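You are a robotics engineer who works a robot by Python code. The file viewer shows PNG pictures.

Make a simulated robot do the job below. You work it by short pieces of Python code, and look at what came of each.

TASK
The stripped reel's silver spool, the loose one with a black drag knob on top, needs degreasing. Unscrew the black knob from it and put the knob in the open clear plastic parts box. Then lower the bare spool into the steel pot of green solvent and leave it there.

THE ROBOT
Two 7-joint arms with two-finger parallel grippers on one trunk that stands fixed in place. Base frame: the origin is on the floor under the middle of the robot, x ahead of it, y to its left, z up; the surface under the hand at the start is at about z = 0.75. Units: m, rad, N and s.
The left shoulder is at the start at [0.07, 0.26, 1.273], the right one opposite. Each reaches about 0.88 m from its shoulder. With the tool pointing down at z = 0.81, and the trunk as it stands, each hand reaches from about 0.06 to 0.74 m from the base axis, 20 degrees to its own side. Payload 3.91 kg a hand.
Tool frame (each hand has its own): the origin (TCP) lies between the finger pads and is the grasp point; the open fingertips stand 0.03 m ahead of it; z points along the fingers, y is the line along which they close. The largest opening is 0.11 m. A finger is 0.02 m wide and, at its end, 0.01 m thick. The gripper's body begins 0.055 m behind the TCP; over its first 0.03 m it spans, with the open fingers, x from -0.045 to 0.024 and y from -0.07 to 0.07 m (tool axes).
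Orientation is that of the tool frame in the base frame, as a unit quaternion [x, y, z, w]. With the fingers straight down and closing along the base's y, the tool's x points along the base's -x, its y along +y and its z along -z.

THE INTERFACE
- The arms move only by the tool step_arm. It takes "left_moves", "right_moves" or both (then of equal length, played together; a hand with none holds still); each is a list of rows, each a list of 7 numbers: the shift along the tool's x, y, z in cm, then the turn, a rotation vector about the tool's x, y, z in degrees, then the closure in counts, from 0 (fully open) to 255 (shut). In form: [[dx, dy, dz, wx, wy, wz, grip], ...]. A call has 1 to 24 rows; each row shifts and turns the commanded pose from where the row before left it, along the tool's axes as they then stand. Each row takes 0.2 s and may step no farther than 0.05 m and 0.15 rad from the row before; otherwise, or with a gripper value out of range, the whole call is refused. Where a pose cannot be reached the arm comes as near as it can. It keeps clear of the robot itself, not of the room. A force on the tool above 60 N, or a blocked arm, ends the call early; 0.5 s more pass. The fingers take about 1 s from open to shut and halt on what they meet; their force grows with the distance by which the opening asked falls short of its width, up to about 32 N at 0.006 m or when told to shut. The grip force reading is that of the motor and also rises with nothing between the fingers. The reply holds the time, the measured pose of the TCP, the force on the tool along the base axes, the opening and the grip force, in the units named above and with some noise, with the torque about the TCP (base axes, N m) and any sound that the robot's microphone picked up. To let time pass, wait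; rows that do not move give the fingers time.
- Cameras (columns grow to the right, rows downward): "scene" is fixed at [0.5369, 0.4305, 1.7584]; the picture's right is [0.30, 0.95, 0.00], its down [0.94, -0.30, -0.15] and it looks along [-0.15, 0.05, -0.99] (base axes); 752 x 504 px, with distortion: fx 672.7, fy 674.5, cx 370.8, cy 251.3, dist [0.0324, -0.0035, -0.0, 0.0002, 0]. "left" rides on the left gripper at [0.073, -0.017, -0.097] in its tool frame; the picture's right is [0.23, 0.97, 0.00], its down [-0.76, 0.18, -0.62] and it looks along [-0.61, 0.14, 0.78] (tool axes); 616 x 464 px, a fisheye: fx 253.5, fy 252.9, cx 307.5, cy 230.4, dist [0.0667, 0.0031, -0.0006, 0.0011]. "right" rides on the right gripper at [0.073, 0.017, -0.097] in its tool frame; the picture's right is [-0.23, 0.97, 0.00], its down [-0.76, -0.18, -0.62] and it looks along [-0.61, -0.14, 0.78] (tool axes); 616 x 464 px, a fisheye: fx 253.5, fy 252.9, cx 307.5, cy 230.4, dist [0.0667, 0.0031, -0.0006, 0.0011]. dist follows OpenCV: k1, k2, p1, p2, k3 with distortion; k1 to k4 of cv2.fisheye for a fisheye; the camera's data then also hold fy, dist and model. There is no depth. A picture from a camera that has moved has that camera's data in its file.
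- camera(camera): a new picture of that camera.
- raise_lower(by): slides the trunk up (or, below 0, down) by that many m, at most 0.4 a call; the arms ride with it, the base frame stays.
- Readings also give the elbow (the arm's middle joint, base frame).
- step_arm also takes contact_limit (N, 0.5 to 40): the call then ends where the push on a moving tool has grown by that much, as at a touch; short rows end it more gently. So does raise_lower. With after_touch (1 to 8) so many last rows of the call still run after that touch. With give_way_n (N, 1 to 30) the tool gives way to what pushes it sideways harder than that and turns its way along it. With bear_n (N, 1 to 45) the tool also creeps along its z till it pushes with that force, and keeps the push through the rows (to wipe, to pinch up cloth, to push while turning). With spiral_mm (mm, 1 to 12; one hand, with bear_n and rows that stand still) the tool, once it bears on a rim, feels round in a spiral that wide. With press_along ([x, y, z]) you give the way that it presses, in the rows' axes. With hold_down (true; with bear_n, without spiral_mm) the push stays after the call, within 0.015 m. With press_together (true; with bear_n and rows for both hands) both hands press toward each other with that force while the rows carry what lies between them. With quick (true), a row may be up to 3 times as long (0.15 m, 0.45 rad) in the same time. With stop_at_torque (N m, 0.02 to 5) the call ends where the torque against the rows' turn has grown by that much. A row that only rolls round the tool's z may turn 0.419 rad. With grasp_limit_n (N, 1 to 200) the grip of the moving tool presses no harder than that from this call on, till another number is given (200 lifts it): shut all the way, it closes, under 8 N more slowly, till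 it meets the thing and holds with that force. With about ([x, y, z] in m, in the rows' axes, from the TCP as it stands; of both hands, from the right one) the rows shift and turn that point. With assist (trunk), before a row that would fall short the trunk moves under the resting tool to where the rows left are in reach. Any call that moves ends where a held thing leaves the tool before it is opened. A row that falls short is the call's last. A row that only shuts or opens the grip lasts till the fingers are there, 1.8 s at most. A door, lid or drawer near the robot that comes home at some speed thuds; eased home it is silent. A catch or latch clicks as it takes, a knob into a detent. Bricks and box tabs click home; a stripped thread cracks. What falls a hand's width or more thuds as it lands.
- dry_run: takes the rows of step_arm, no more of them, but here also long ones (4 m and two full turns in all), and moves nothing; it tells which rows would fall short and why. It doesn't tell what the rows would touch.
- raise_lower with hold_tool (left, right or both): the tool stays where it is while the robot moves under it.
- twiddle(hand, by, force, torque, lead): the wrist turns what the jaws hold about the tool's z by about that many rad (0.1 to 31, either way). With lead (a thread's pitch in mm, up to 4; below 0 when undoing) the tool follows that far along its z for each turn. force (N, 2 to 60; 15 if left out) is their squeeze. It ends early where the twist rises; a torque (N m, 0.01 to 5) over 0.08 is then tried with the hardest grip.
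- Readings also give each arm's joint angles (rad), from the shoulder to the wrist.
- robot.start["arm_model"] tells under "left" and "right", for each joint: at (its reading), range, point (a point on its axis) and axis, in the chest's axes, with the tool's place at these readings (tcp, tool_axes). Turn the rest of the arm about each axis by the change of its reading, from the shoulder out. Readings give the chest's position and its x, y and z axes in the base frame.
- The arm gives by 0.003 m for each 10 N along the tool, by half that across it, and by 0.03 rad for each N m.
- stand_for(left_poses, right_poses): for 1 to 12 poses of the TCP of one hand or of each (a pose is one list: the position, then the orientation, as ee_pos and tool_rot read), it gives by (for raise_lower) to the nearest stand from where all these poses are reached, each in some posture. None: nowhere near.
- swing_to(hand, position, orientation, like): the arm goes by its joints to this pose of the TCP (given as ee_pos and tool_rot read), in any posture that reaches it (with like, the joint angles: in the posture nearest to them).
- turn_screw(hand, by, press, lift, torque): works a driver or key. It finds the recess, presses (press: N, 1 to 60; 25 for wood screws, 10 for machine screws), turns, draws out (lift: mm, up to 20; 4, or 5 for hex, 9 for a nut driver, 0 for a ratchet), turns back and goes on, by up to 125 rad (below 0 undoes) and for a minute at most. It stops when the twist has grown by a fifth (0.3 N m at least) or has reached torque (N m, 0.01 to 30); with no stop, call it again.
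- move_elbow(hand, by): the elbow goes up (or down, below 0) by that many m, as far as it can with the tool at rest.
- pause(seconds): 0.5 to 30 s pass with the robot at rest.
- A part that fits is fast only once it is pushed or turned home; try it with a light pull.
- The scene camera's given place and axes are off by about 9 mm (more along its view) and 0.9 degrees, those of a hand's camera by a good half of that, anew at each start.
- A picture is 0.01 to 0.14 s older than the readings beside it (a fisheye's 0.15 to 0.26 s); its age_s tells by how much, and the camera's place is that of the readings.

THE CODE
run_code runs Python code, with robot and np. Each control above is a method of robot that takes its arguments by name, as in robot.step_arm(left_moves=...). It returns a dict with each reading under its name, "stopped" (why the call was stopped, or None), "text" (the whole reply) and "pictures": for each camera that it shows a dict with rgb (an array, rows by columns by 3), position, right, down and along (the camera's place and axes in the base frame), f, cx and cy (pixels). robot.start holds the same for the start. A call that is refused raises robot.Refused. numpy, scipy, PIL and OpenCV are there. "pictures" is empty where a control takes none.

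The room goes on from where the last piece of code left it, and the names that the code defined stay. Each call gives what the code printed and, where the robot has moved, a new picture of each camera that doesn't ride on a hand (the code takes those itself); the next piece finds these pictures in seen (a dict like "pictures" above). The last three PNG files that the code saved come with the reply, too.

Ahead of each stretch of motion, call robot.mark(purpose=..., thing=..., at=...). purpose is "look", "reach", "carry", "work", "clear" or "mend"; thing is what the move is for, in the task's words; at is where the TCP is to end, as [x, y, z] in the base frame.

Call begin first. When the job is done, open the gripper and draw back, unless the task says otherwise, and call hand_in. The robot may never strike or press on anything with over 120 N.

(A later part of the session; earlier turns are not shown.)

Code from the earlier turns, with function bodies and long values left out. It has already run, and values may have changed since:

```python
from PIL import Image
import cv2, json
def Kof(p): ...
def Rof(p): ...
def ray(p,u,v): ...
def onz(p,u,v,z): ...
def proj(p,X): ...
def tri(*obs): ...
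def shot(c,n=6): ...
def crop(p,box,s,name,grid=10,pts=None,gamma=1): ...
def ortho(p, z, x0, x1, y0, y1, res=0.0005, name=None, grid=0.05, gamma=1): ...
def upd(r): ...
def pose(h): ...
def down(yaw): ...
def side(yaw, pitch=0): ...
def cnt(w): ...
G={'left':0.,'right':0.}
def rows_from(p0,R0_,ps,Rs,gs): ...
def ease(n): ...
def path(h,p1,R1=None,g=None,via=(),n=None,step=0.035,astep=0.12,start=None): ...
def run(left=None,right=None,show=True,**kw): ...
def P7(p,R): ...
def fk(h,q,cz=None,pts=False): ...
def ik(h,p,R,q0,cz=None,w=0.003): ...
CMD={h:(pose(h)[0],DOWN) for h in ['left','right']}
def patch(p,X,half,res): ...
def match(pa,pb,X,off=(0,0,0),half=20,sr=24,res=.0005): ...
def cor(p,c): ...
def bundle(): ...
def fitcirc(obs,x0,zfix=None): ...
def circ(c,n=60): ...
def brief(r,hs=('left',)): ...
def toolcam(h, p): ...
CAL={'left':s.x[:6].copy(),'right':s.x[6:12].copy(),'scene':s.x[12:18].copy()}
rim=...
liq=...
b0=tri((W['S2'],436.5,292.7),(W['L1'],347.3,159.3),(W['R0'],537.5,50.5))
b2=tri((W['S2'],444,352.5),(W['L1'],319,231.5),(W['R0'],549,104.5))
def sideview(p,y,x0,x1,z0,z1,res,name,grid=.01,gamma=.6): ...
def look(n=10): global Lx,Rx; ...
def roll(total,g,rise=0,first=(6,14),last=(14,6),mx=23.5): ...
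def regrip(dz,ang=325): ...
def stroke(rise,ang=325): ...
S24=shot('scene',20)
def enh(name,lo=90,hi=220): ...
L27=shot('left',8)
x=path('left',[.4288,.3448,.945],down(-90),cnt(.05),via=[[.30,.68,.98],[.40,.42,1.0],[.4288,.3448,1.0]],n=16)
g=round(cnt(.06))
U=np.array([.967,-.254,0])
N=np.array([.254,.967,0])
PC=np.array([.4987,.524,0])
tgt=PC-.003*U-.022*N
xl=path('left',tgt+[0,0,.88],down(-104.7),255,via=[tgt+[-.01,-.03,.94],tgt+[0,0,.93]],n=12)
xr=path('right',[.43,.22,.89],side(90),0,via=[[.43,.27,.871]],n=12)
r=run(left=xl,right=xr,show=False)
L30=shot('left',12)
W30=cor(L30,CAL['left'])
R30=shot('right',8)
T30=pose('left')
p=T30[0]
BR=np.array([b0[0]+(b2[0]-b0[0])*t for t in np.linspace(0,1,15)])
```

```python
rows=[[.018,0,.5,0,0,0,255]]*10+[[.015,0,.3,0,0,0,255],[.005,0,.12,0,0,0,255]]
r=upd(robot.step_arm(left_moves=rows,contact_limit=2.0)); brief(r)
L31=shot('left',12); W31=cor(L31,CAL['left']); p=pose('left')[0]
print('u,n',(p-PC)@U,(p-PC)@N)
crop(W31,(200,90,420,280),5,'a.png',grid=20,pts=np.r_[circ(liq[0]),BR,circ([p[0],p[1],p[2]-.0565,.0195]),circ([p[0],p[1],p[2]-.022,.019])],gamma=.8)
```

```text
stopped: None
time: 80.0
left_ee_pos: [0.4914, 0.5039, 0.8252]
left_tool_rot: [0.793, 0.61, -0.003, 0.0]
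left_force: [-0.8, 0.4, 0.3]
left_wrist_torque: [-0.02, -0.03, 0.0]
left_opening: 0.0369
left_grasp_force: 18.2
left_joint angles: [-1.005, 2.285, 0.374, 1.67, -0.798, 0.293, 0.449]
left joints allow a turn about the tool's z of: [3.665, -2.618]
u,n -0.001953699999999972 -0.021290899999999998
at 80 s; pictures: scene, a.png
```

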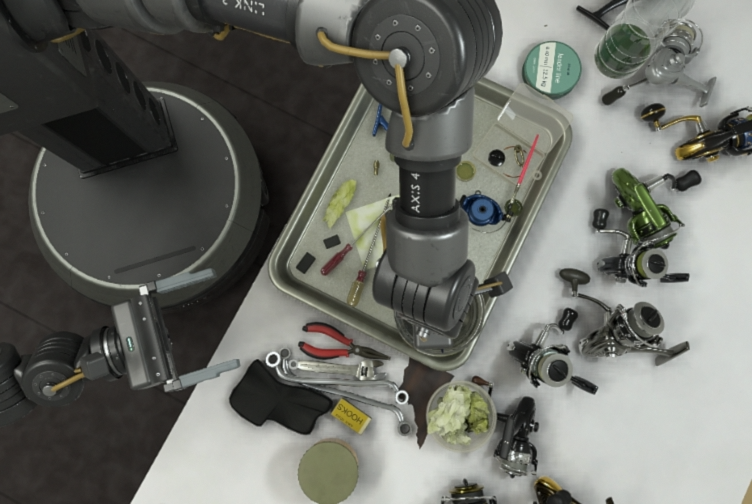

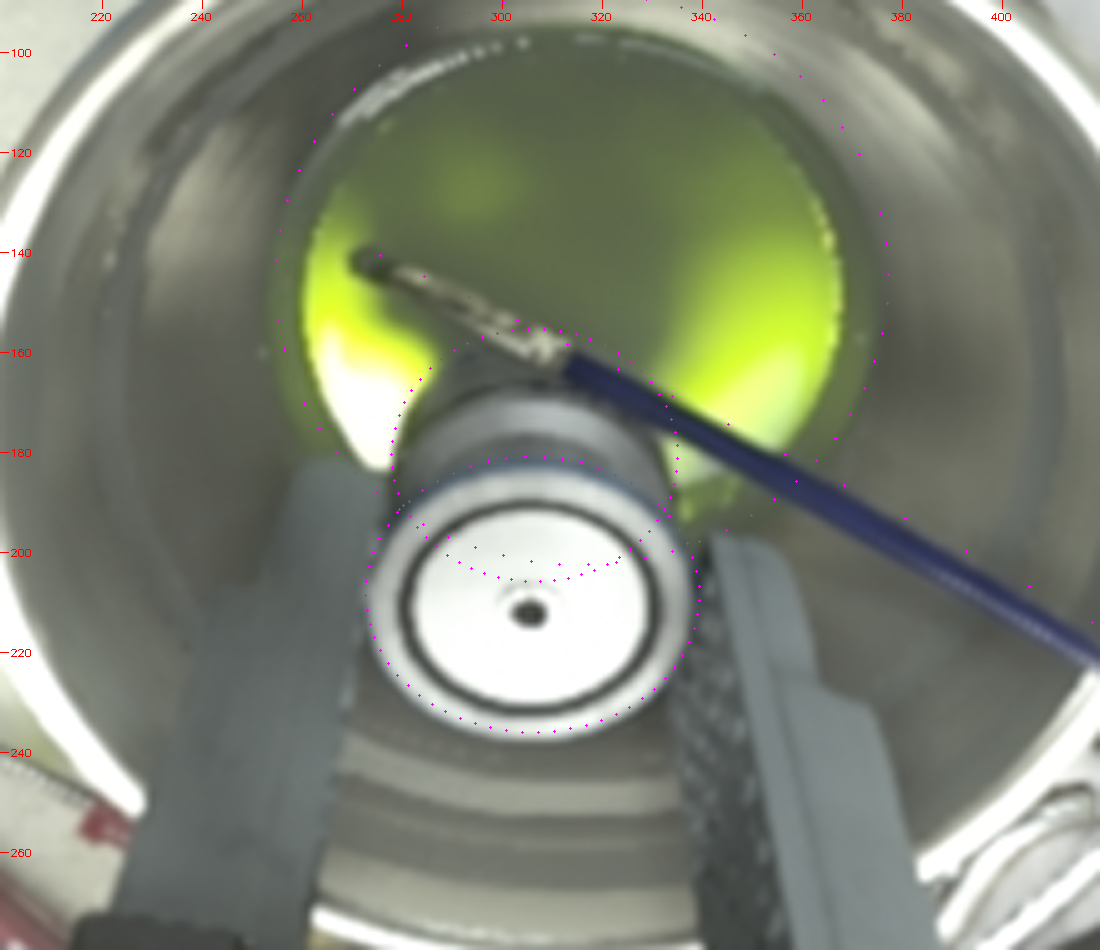

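```python
rows=[[.05,0,.2,0,0,0,255]]*3+[[.075,0,.15,0,0,0,255]]*3+[[.04,0,.1,0,0,0,255]]*3+[[0,0,.07,0,0,0,255]]*10
r=upd(robot.step_arm(left_moves=rows,contact_limit=2.0)); brief(r)
L32=shot('left',12); W32=cor(L32,CAL['left']); p=pose('left')[0]
print('u,n',(p-PC)@U,(p-PC)@N)
crop(W32,(190,90,440,290),4,'a.png',grid=20,pts=np.r_[circ(liq[0]),BR],gamma=.7)
R32=shot('right',8); crop(R32,(250,40,430,220),5,'b.png',grid=20)
```

```text
stopped: stopped in row 7 (left hand): the force on the tool changed by as much as was asked; the commanded pose now lies on the row's line, as far along as the tool got
time: 82.0
left_ee_pos: [0.4924, 0.5094, 0.8163]
left_tool_rot: [0.793, 0.61, -0.002, 0.0]
left_force: [0.4, -0.8, 0.7]
left_wrist_torque: [0.06, 0.03, -0.03]
left_opening: 0.0369
left_grasp_force: 17.9
left_joint angles: [-1.033, 2.286, 0.374, 1.648, -0.78, 0.291, 0.438]
left joints allow a turn about the tool's z of: [3.665, -2.618]
stopped in row 7 (left hand): the force on the tool changed by as much as was asked; the commanded pose now lies on the row's line, as far along as the tool got
u,n -0.0023836999999999582 -0.01571840000000005
at 82 s; pictures: scene, a.png, b.png
```

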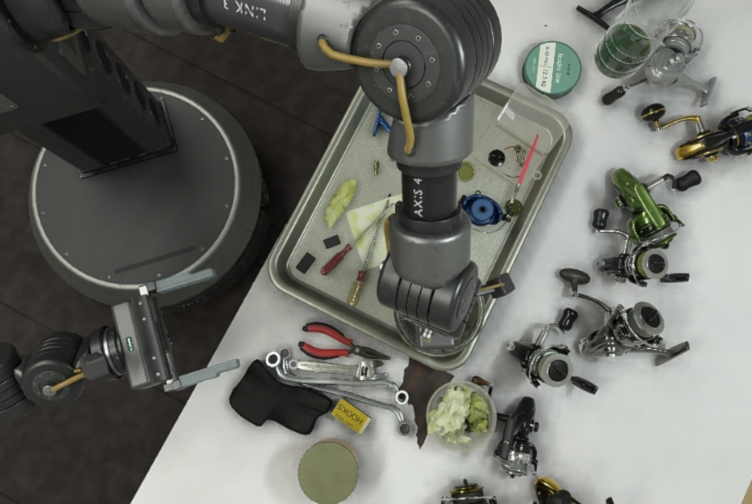

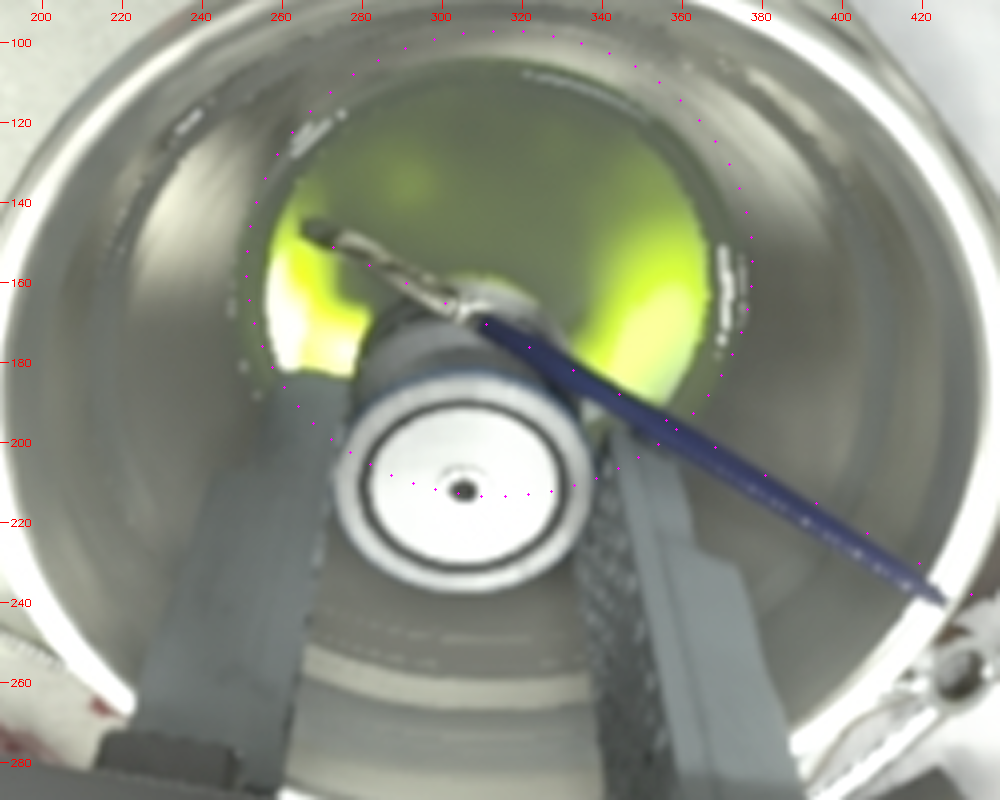

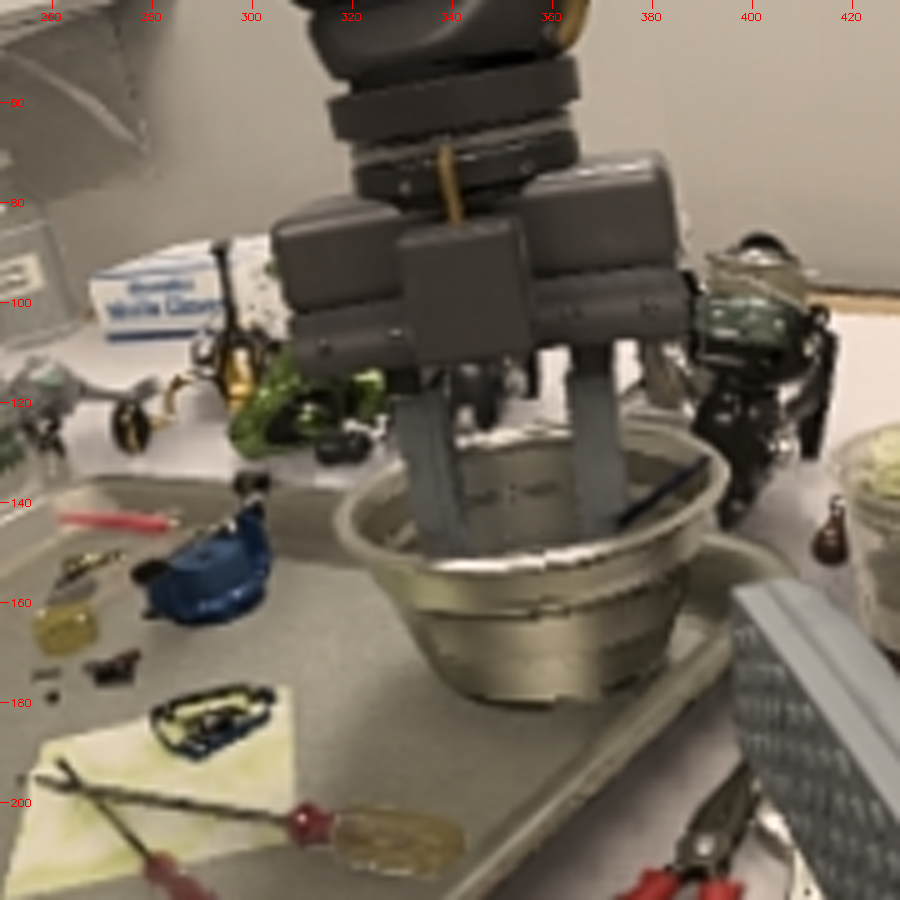

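```python
l2=fitcirc([(W32,[(246.5,165),(310,104),(374.5,165),(262,126),(356,120),(367,188)])],[.5,.52,.761,.04],zfix=.761);print(l2)
r2=fitcirc([(W32,[(188,190),(441,185),(221,268),(391,281),(228,92),(396,91)])],[.5,.52,.8164,.064],zfix=.8164);print(r2)
sp=onz(W32,305.5,211,p[2]-.02); print(sp,(sp[:2]-l2[0][:2])@U[:2],(sp[:2]-l2[0][:2])@N[:2],(sp[:2]-r2[0][:2])@N[:2])
sideview(cor(R30,CAL['right']),.524,.42,.58,.73,.85,.00016,'a.png')
sideview(cor(R32,CAL['right']),.524,.42,.58,.73,.85,.00016,'b.png')
crop(L32,(250,130,370,230),9,'c.png',gamma=.6)
```

```text
(array([0.4959, 0.5187, 0.761 , 0.0421]), array([ 0.7, -0.2,  0.2, -0.8,  0.6, -0.5,  0. ]))
(array([0.4978, 0.5179, 0.8164, 0.0649]), array([-6.2, -7.2,  0.6,  4.1,  5.8,  2.9,  0. ]))
[0.4924 0.5089 0.7963] -0.0008959912092949571 -0.010383724914423988 -0.010073242048114842
at 82 s; pictures: a.png, b.png, c.png
```

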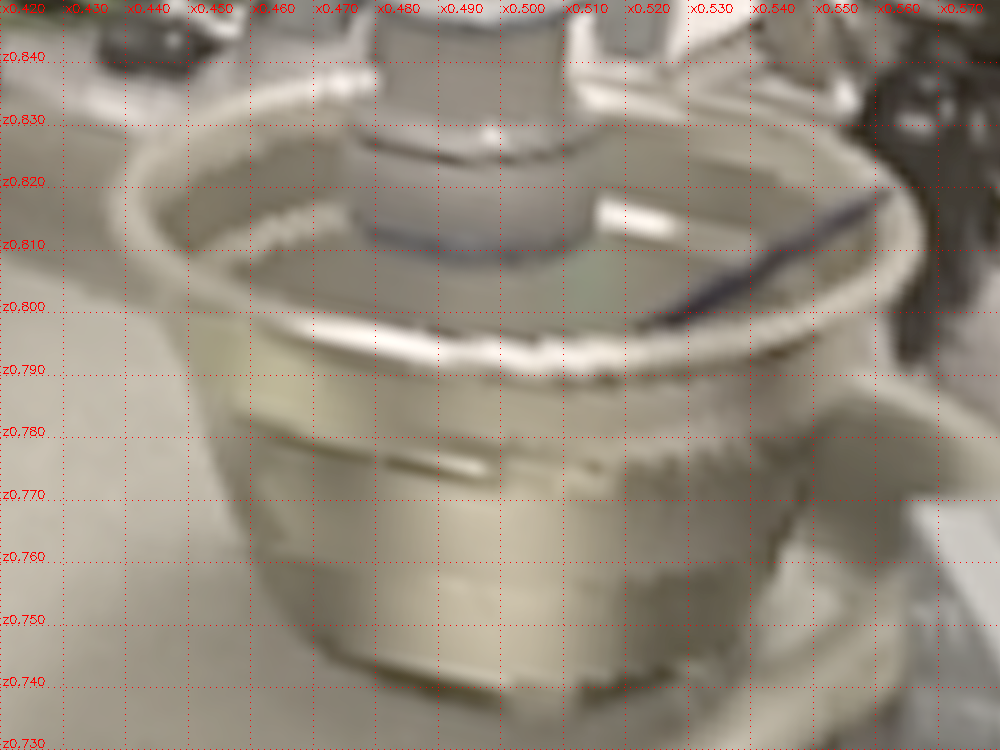

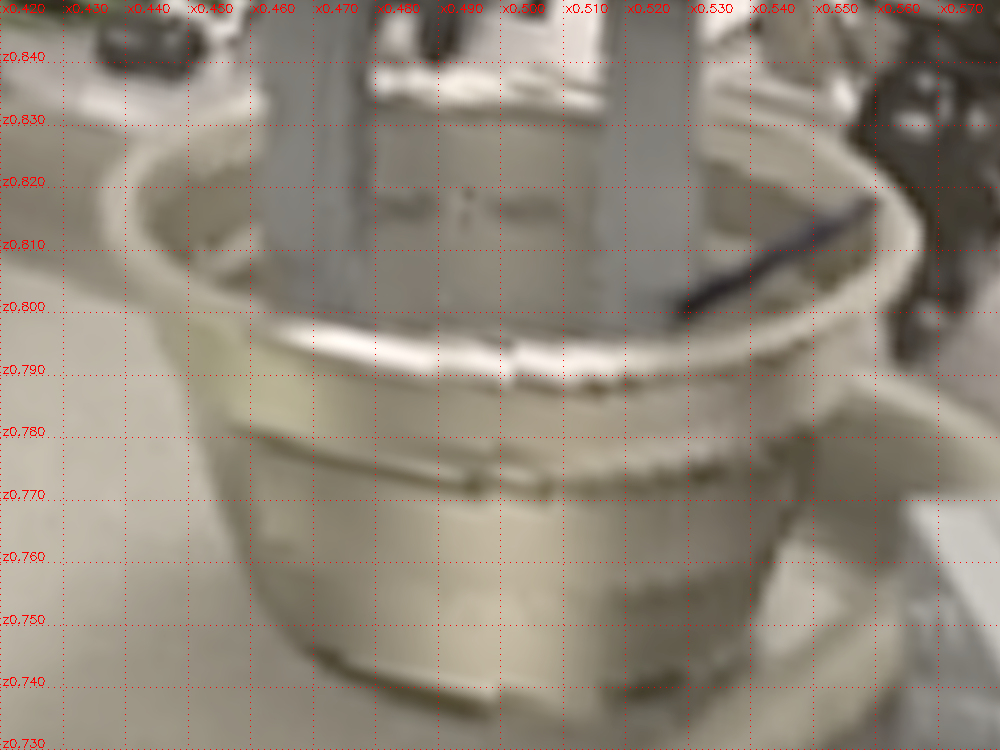

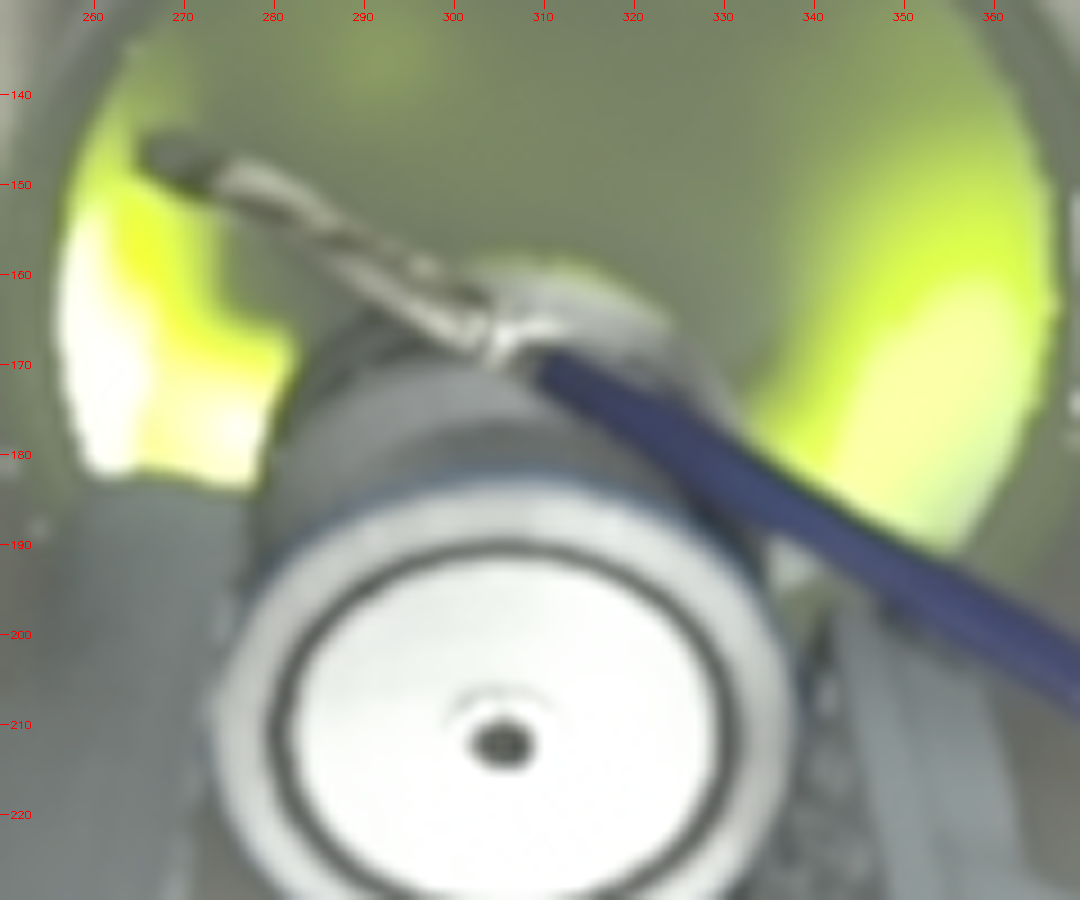

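```python
rows=[[.1,.02,0,0,0,0,255],[.1,.02,.03,0,0,0,255]]+[[.02,0,.06,0,0,0,255]]*5+[[0,0,.06,0,0,0,255]]*8
r=upd(robot.step_arm(left_moves=rows,contact_limit=2.5)); brief(r)
L33=shot('left',12); W33=cor(L33,CAL['left']); p=pose('left')[0]
print('u,n',(p-PC)@U,(p-PC)@N)
crop(W33,(190,90,440,290),4,'a.png',grid=20,gamma=.7)
R33=shot('right',8); sideview(cor(R33,CAL['right']),.524,.42,.58,.73,.85,.00016,'b.png')
crop(L33,(250,130,370,230),9,'c.png',gamma=.6)
```

```text
stopped: stopped in row 5 (left hand): the force on the tool changed by as much as was asked; the commanded pose now lies on the row's line, as far along as the tool got
time: 83.5
left_ee_pos: [0.4931, 0.511, 0.8151]
left_tool_rot: [0.793, 0.61, -0.003, 0.0]
left_force: [-0.3, -0.2, 1.1]
left_wrist_torque: [0.02, 0.03, 0.01]
left_opening: 0.0369
left_grasp_force: 17.9
left_joint angles: [-1.035, 2.286, 0.372, 1.641, -0.778, 0.297, 0.433]
left joints allow a turn about the tool's z of: [3.665, -2.618]
stopped in row 5 (left hand): the force on the tool changed by as much as was asked; the commanded pose now lies on the row's line, as far along as the tool got
u,n -0.0021131999999999913 -0.01399340000000001
at 83 s; pictures: scene, a.png, b.png, c.png
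```

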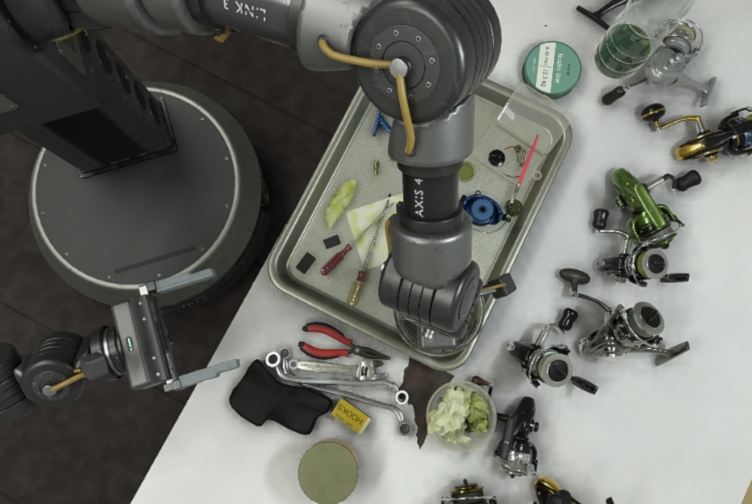

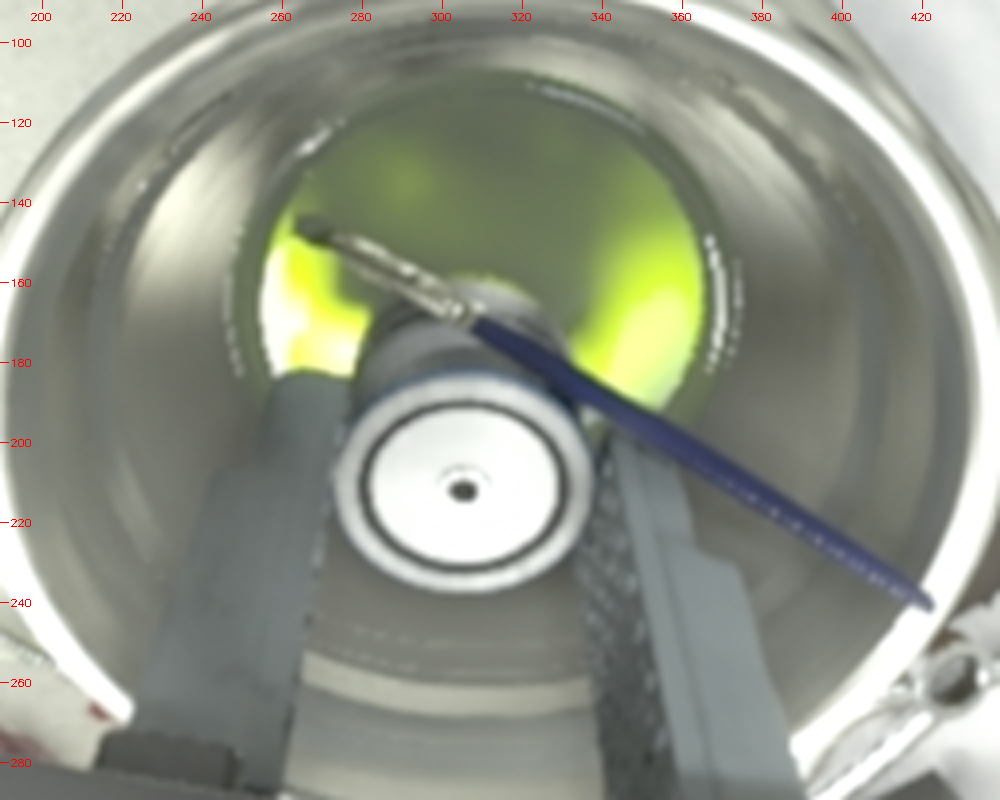

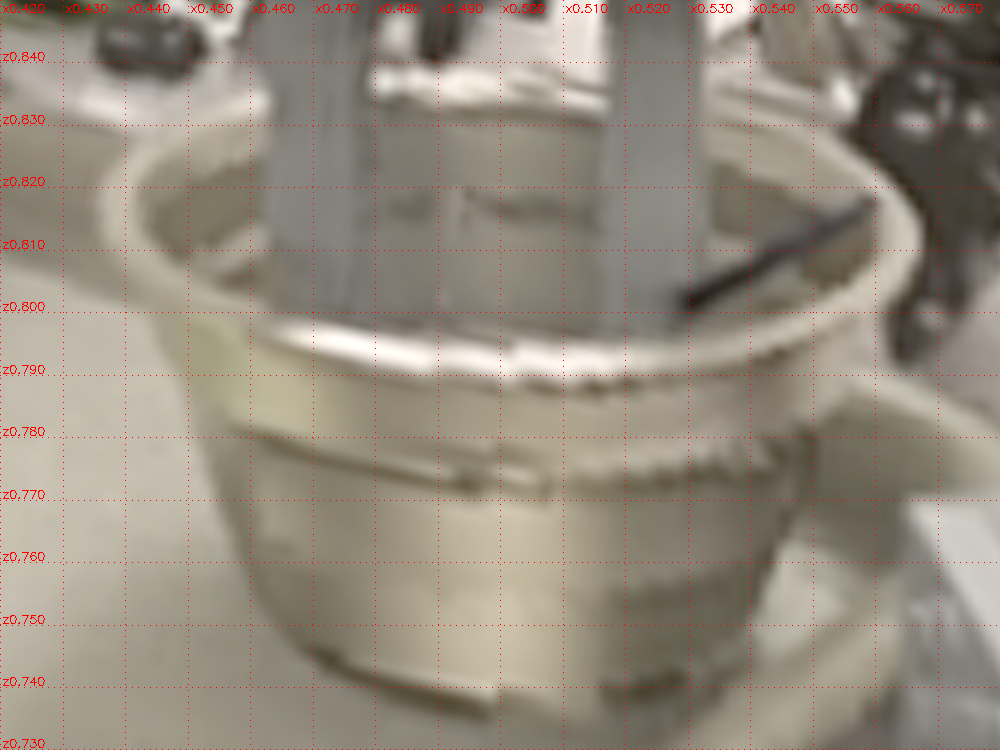

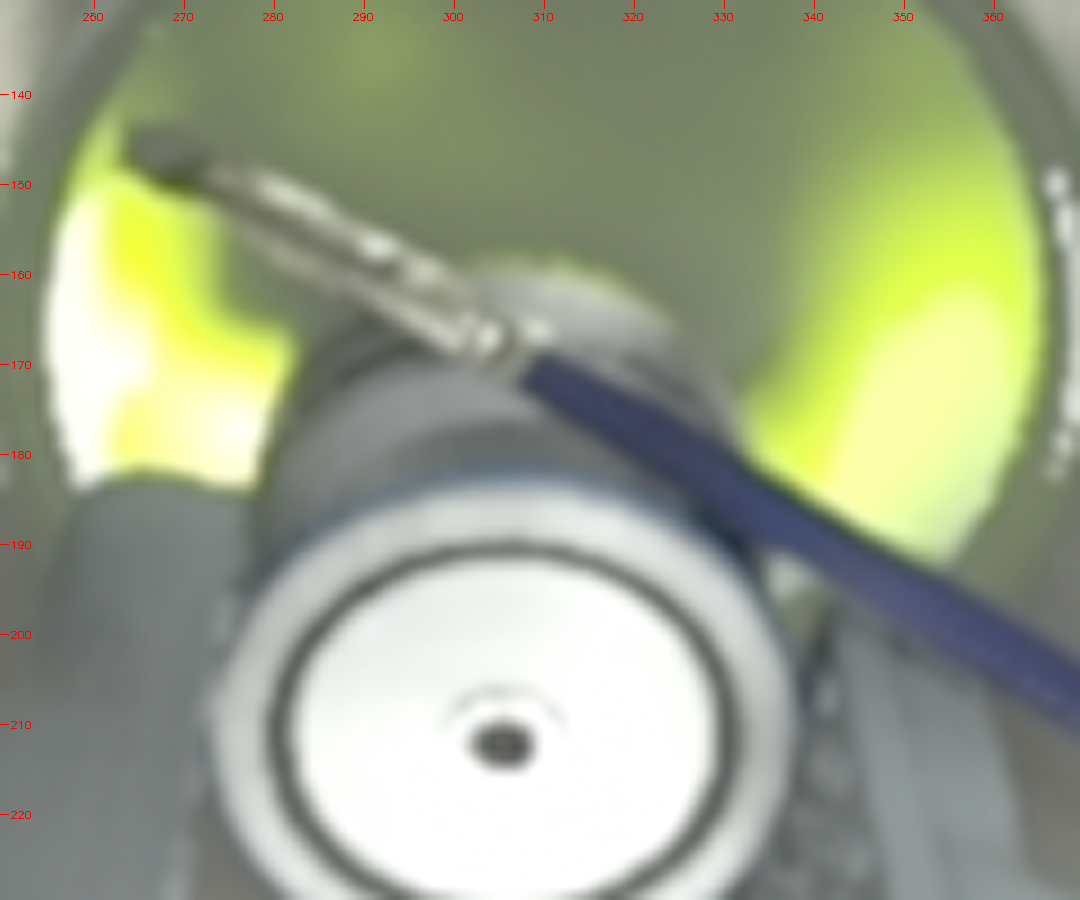

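```python
robot.mark(purpose='clear',thing='bare silver spool in the pot of solvent',at=[.42,.44,.99])
g=round(cnt(.044)); G['left']=g
rows=[[0,0,0,0,0,0,g]]*2+[[-.1,0,-.3,0,0,0,g],[-.15,0,-.6,0,0,0,g],[-.1,0,-1.0,0,0,0,g],[-.1,0,-1.5,0,0,0,g],[-.1,0,-1.6,0,0,0,g],[-.1,0,-1.0,0,0,0,g]]
r=upd(robot.step_arm(left_moves=rows)); brief(r)
L34=shot('left',12)
crop(L34,(200,60,420,250),5,'a.png',grid=20,gamma=.8)
assert not r['stopped']
CMD['left']=pose('left')
r=run(left=path('left',[.42,.44,.99],None,0,via=[[.49,.50,.95]],n=7),show=False); brief(r,('left','right'))
S35=shot('scene',12)
crop(S35,(380,70,590,380),4,'b.png',grid=20)
crop(S24,(380,70,590,380),4,'c.png',grid=20)
```

```text
stopped: None
time: 85.7
left_ee_pos: [0.4929, 0.5056, 0.8753]
left_tool_rot: [0.793, 0.61, -0.003, 0.0]
left_force: [0.3, -0.6, 0.3]
left_wrist_torque: [-0.01, 0.0, 0.03]
left_opening: 0.0438
left_grasp_force: 0.2
left_joint angles: [-0.871, 2.293, 0.353, 1.696, -0.874, 0.365, 0.44]
left joints allow a turn about the tool's z of: [3.665, -2.618]
stopped: None
time: 87.5
left_ee_pos: [0.4198, 0.4393, 0.9906]
left_tool_rot: [0.793, 0.61, 0.0, 0.001]
left_force: [-0.2, 1.4, 0.8]
left_wrist_torque: [-0.02, -0.02, 0.01]
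left_opening: 0.1099
left_grasp_force: 0.0
left_joint angles: [-0.468, 2.285, 0.379, 2.089, -1.066, 0.438, 0.677]
right_ee_pos: [0.4276, 0.2194, 0.8908]
right_tool_rot: [0.501, 0.501, 0.499, -0.499]
right_force: [0.8, 0.2, -0.4]
right_wrist_torque: [-0.02, 0.01, -0.02]
right_opening: 0.1096
right_grasp_force: 0.1
right_joint angles: [0.941, 0.126, -1.48, 1.646, -0.091, 0.047, -2.194]
left joints allow a turn about the tool's z of: [3.665, -2.269]
at 88 s; pictures: scene, a.png, b.png, c.png
```

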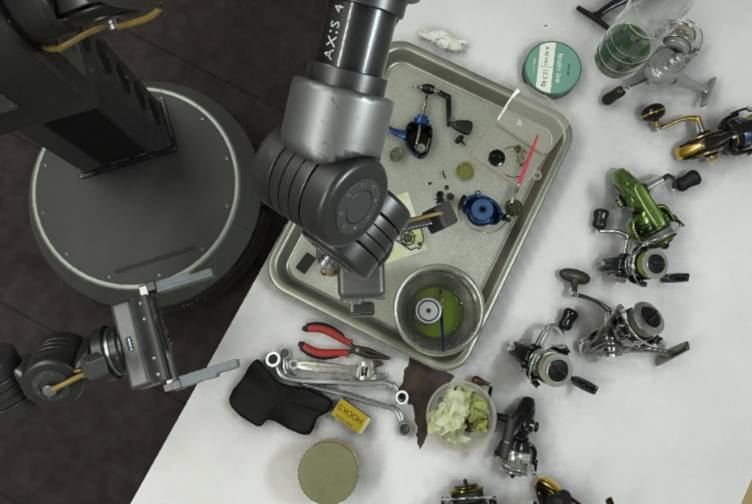

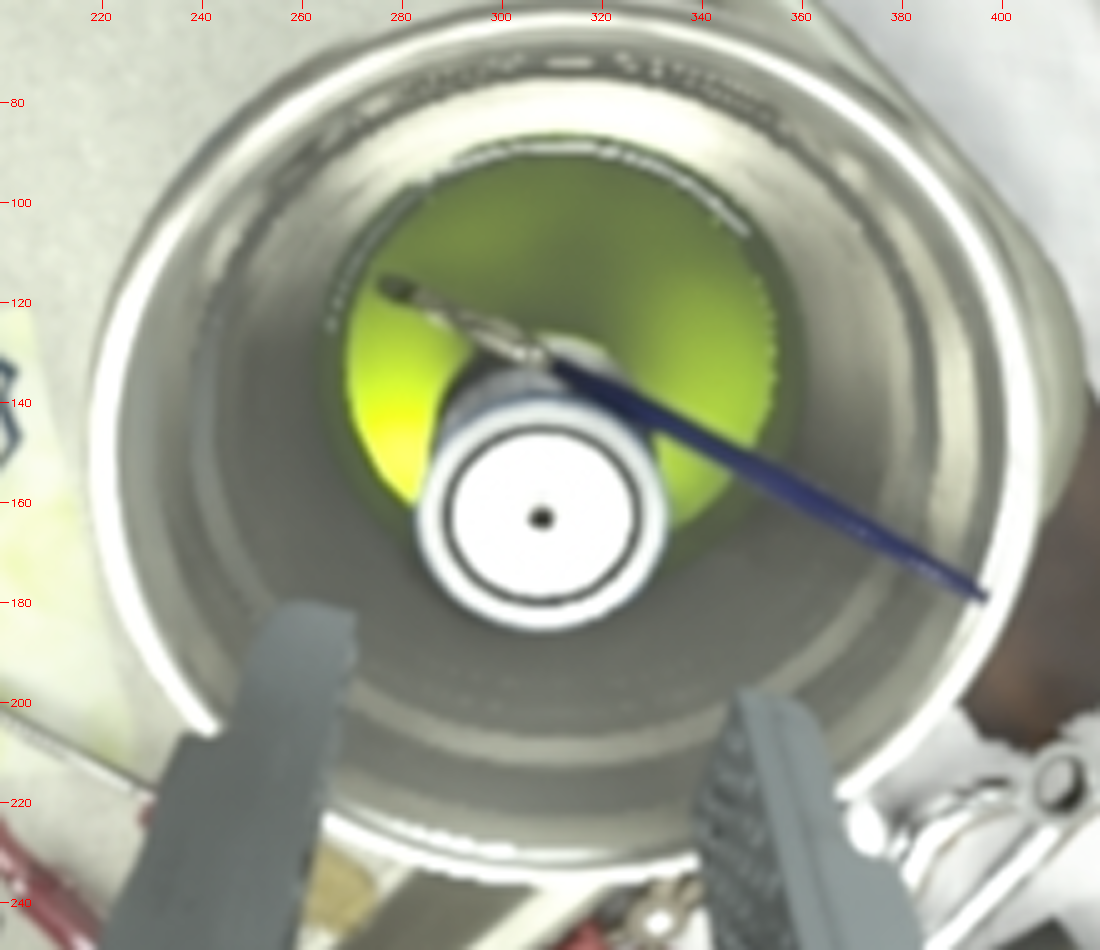

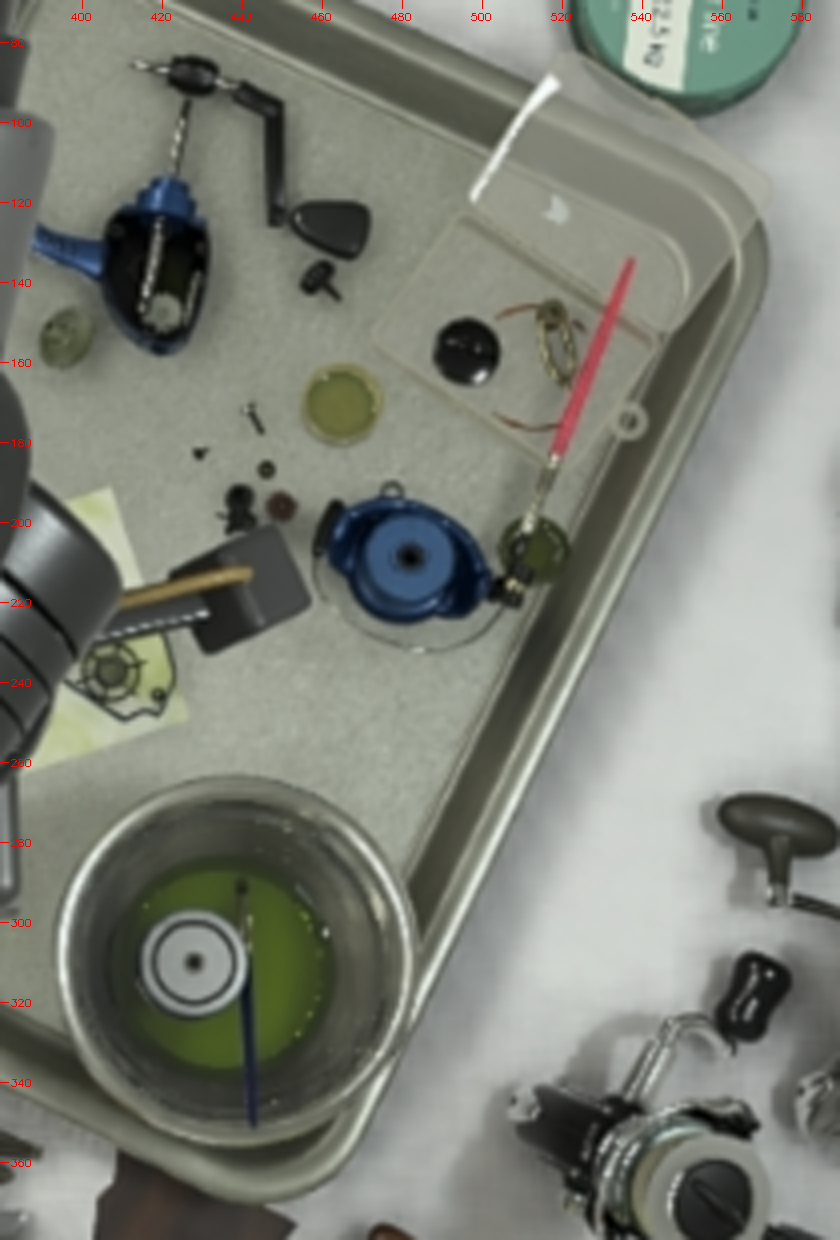

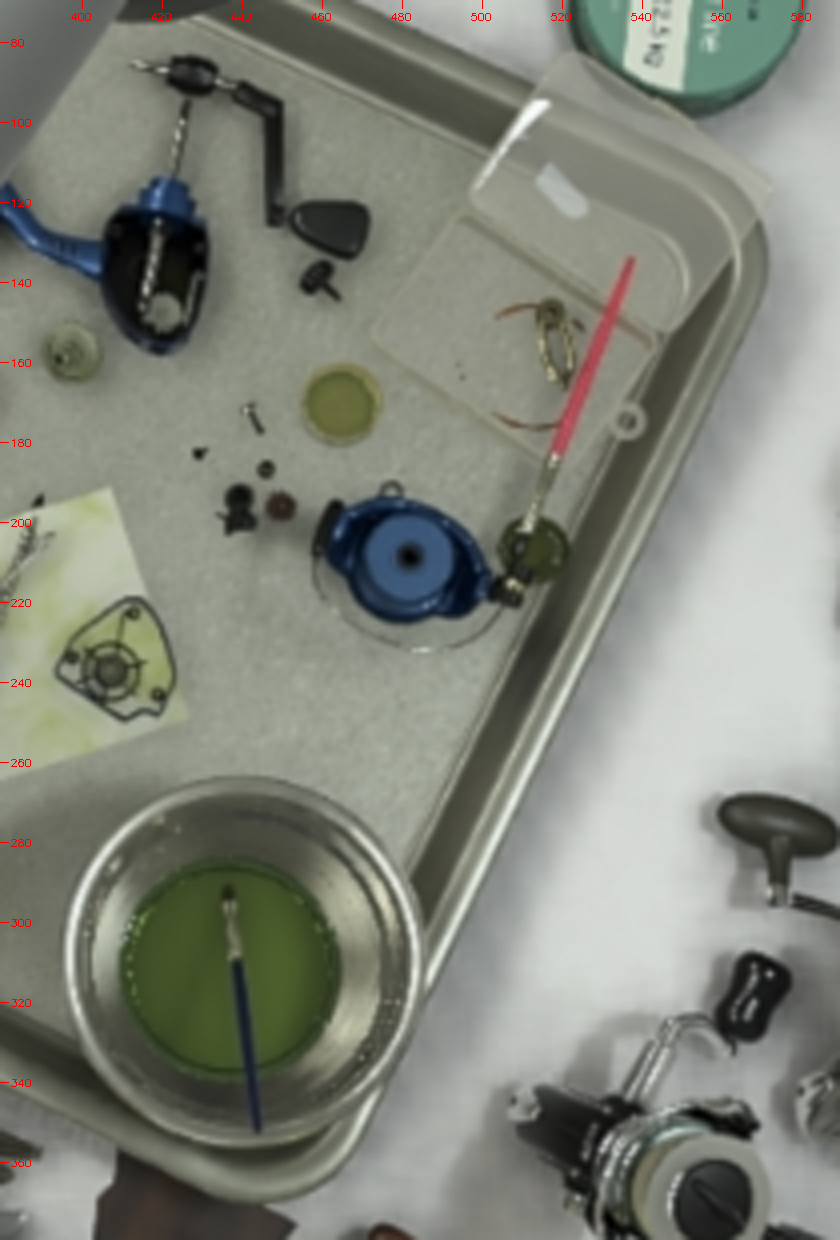

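```python
L35=shot('left',12);R35=shot('right',12)
GX=np.array([.258,.541,.76])
def virt(p,X,half=.025,n=240):
    d=X-p['position']; d/=np.linalg.norm(d)
    if abs(d[2])>.7: up=np.array([1.,0,0])
    else: up=np.array([0,0,1.])
    rt=np.cross(d,up); rt/=np.linalg.norm(rt); dn=np.cross(d,rt)
    t=np.linspace(-half,half,n); A,B=np.meshgrid(t,t)
    uv=proj(p,X+A.ravel()[:,None]*rt+B.ravel()[:,None]*dn).astype(np.float32).reshape(n,n,2)
    return cv2.remap(p['rgb'],uv[...,0],uv[...,1],cv2.INTER_CUBIC)
def sheet(names,fn,cols=5):
    T=[]
    for nme in names:
        cam={'S':'scene','L':'left','R':'right'}[nme[0]]
        a=virt(cor(globals()[nme],CAL[cam]),GX).copy(); cv2.putText(a,nme,(3,15),0,.5,(255,0,0),1); T.append(a)
    while len(T)%cols: T.append(np.zeros_like(T[0]))
    Image.fromarray(np.vstack([np.hstack(T[i:i+cols]) for i in range(0,len(T),cols)])).save(fn)
sheet(['S2','S12','S24','S35','L35','L0','L1','L2','L3','L4','L6','L8','L9','L10','L11','L25','L26','L27','L30','L34'],'a.png')
sheet(['R12','R13','R14','R15','R16','R17','R18','R19','R20','R21','R22','R23','R28','R29','R30','R32','R33','R35'],'b.png')
```

```text
at 88 s; pictures: a.png, b.png
```

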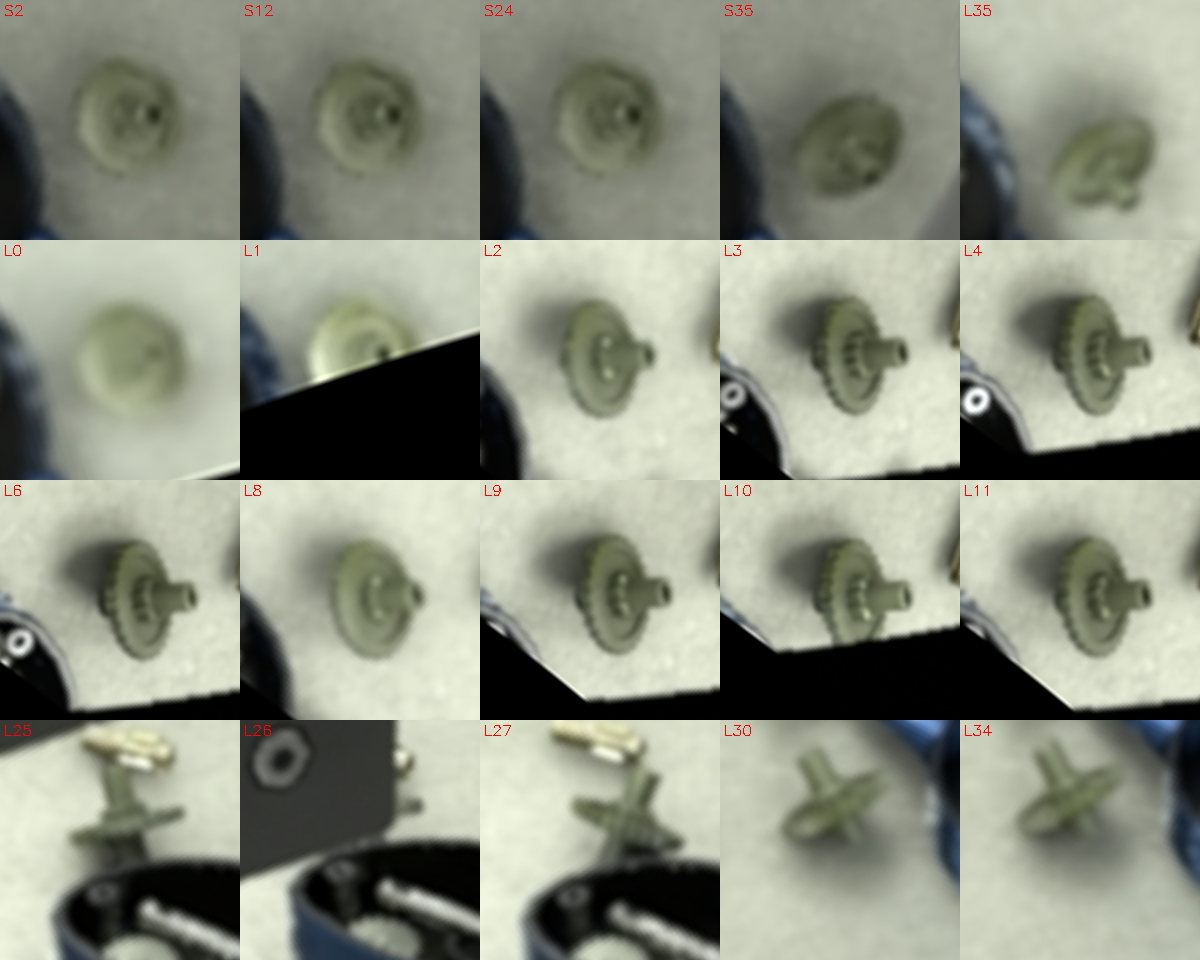

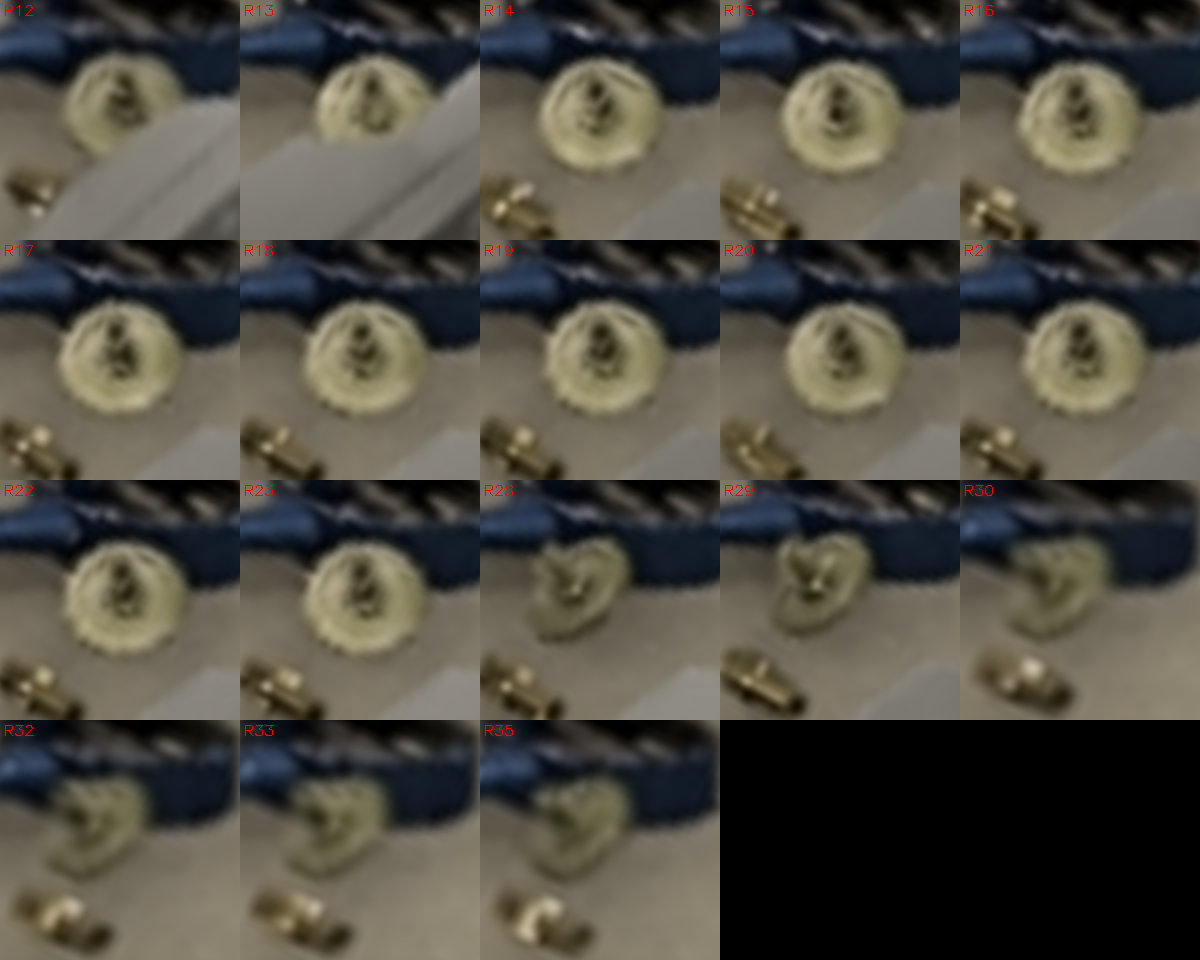

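```python
def vframe(p,X):
    d=X-p['position']; d/=np.linalg.norm(d)
    up=np.array([1.,0,0]) if abs(d[2])>.7 else np.array([0,0,1.])
    rt=np.cross(d,up); rt/=np.linalg.norm(rt); return rt,np.cross(d,rt),d
def cam_of(n): return cor(globals()[n],CAL[{'S':'scene','L':'left','R':'right'}[n[0]]])
def sheet2(names,fn,cols=3):
    T=[]
    for nme in names:
        a=virt(cam_of(nme),GX,.02,400); a=(255*(a/255.)**.75).astype(np.uint8); cv2.putText(a,nme,(3,15),0,.5,(255,0,0),1); a[::50,::5]=(255,0,0); a[::5,::50]=(255,0,0); T.append(a)
        print(nme,vframe(cam_of(nme),GX)[2])
    Image.fromarray(np.vstack([np.hstack(T[i:i+cols]) for i in range(0,len(T),cols)])).save(fn)
sheet2(['S24','L3','L9','L25','R23','L2'],'a.png')
sheet2(['S35','L35','L30','L34','R35','R29'],'b.png')
```

```text
S24 [-0.2659  0.1108 -0.9576]
L3 [-0.43   -0.4364 -0.7904]
L9 [-0.4503 -0.4078 -0.7943]
L25 [ 0.0724 -0.7824 -0.6185]
R23 [-0.4856  0.7556 -0.4397]
L2 [-0.3653 -0.3717 -0.8535]
S35 [-0.2659  0.1108 -0.9576]
L35 [-0.4491  0.0595 -0.8915]
L30 [-0.731  -0.1327 -0.6694]
L34 [-0.7374 -0.139  -0.661 ]
R35 [-0.3899  0.8318 -0.3951]
R29 [-0.4841  0.7548 -0.4425]
at 88 s; pictures: a.png, b.png
```

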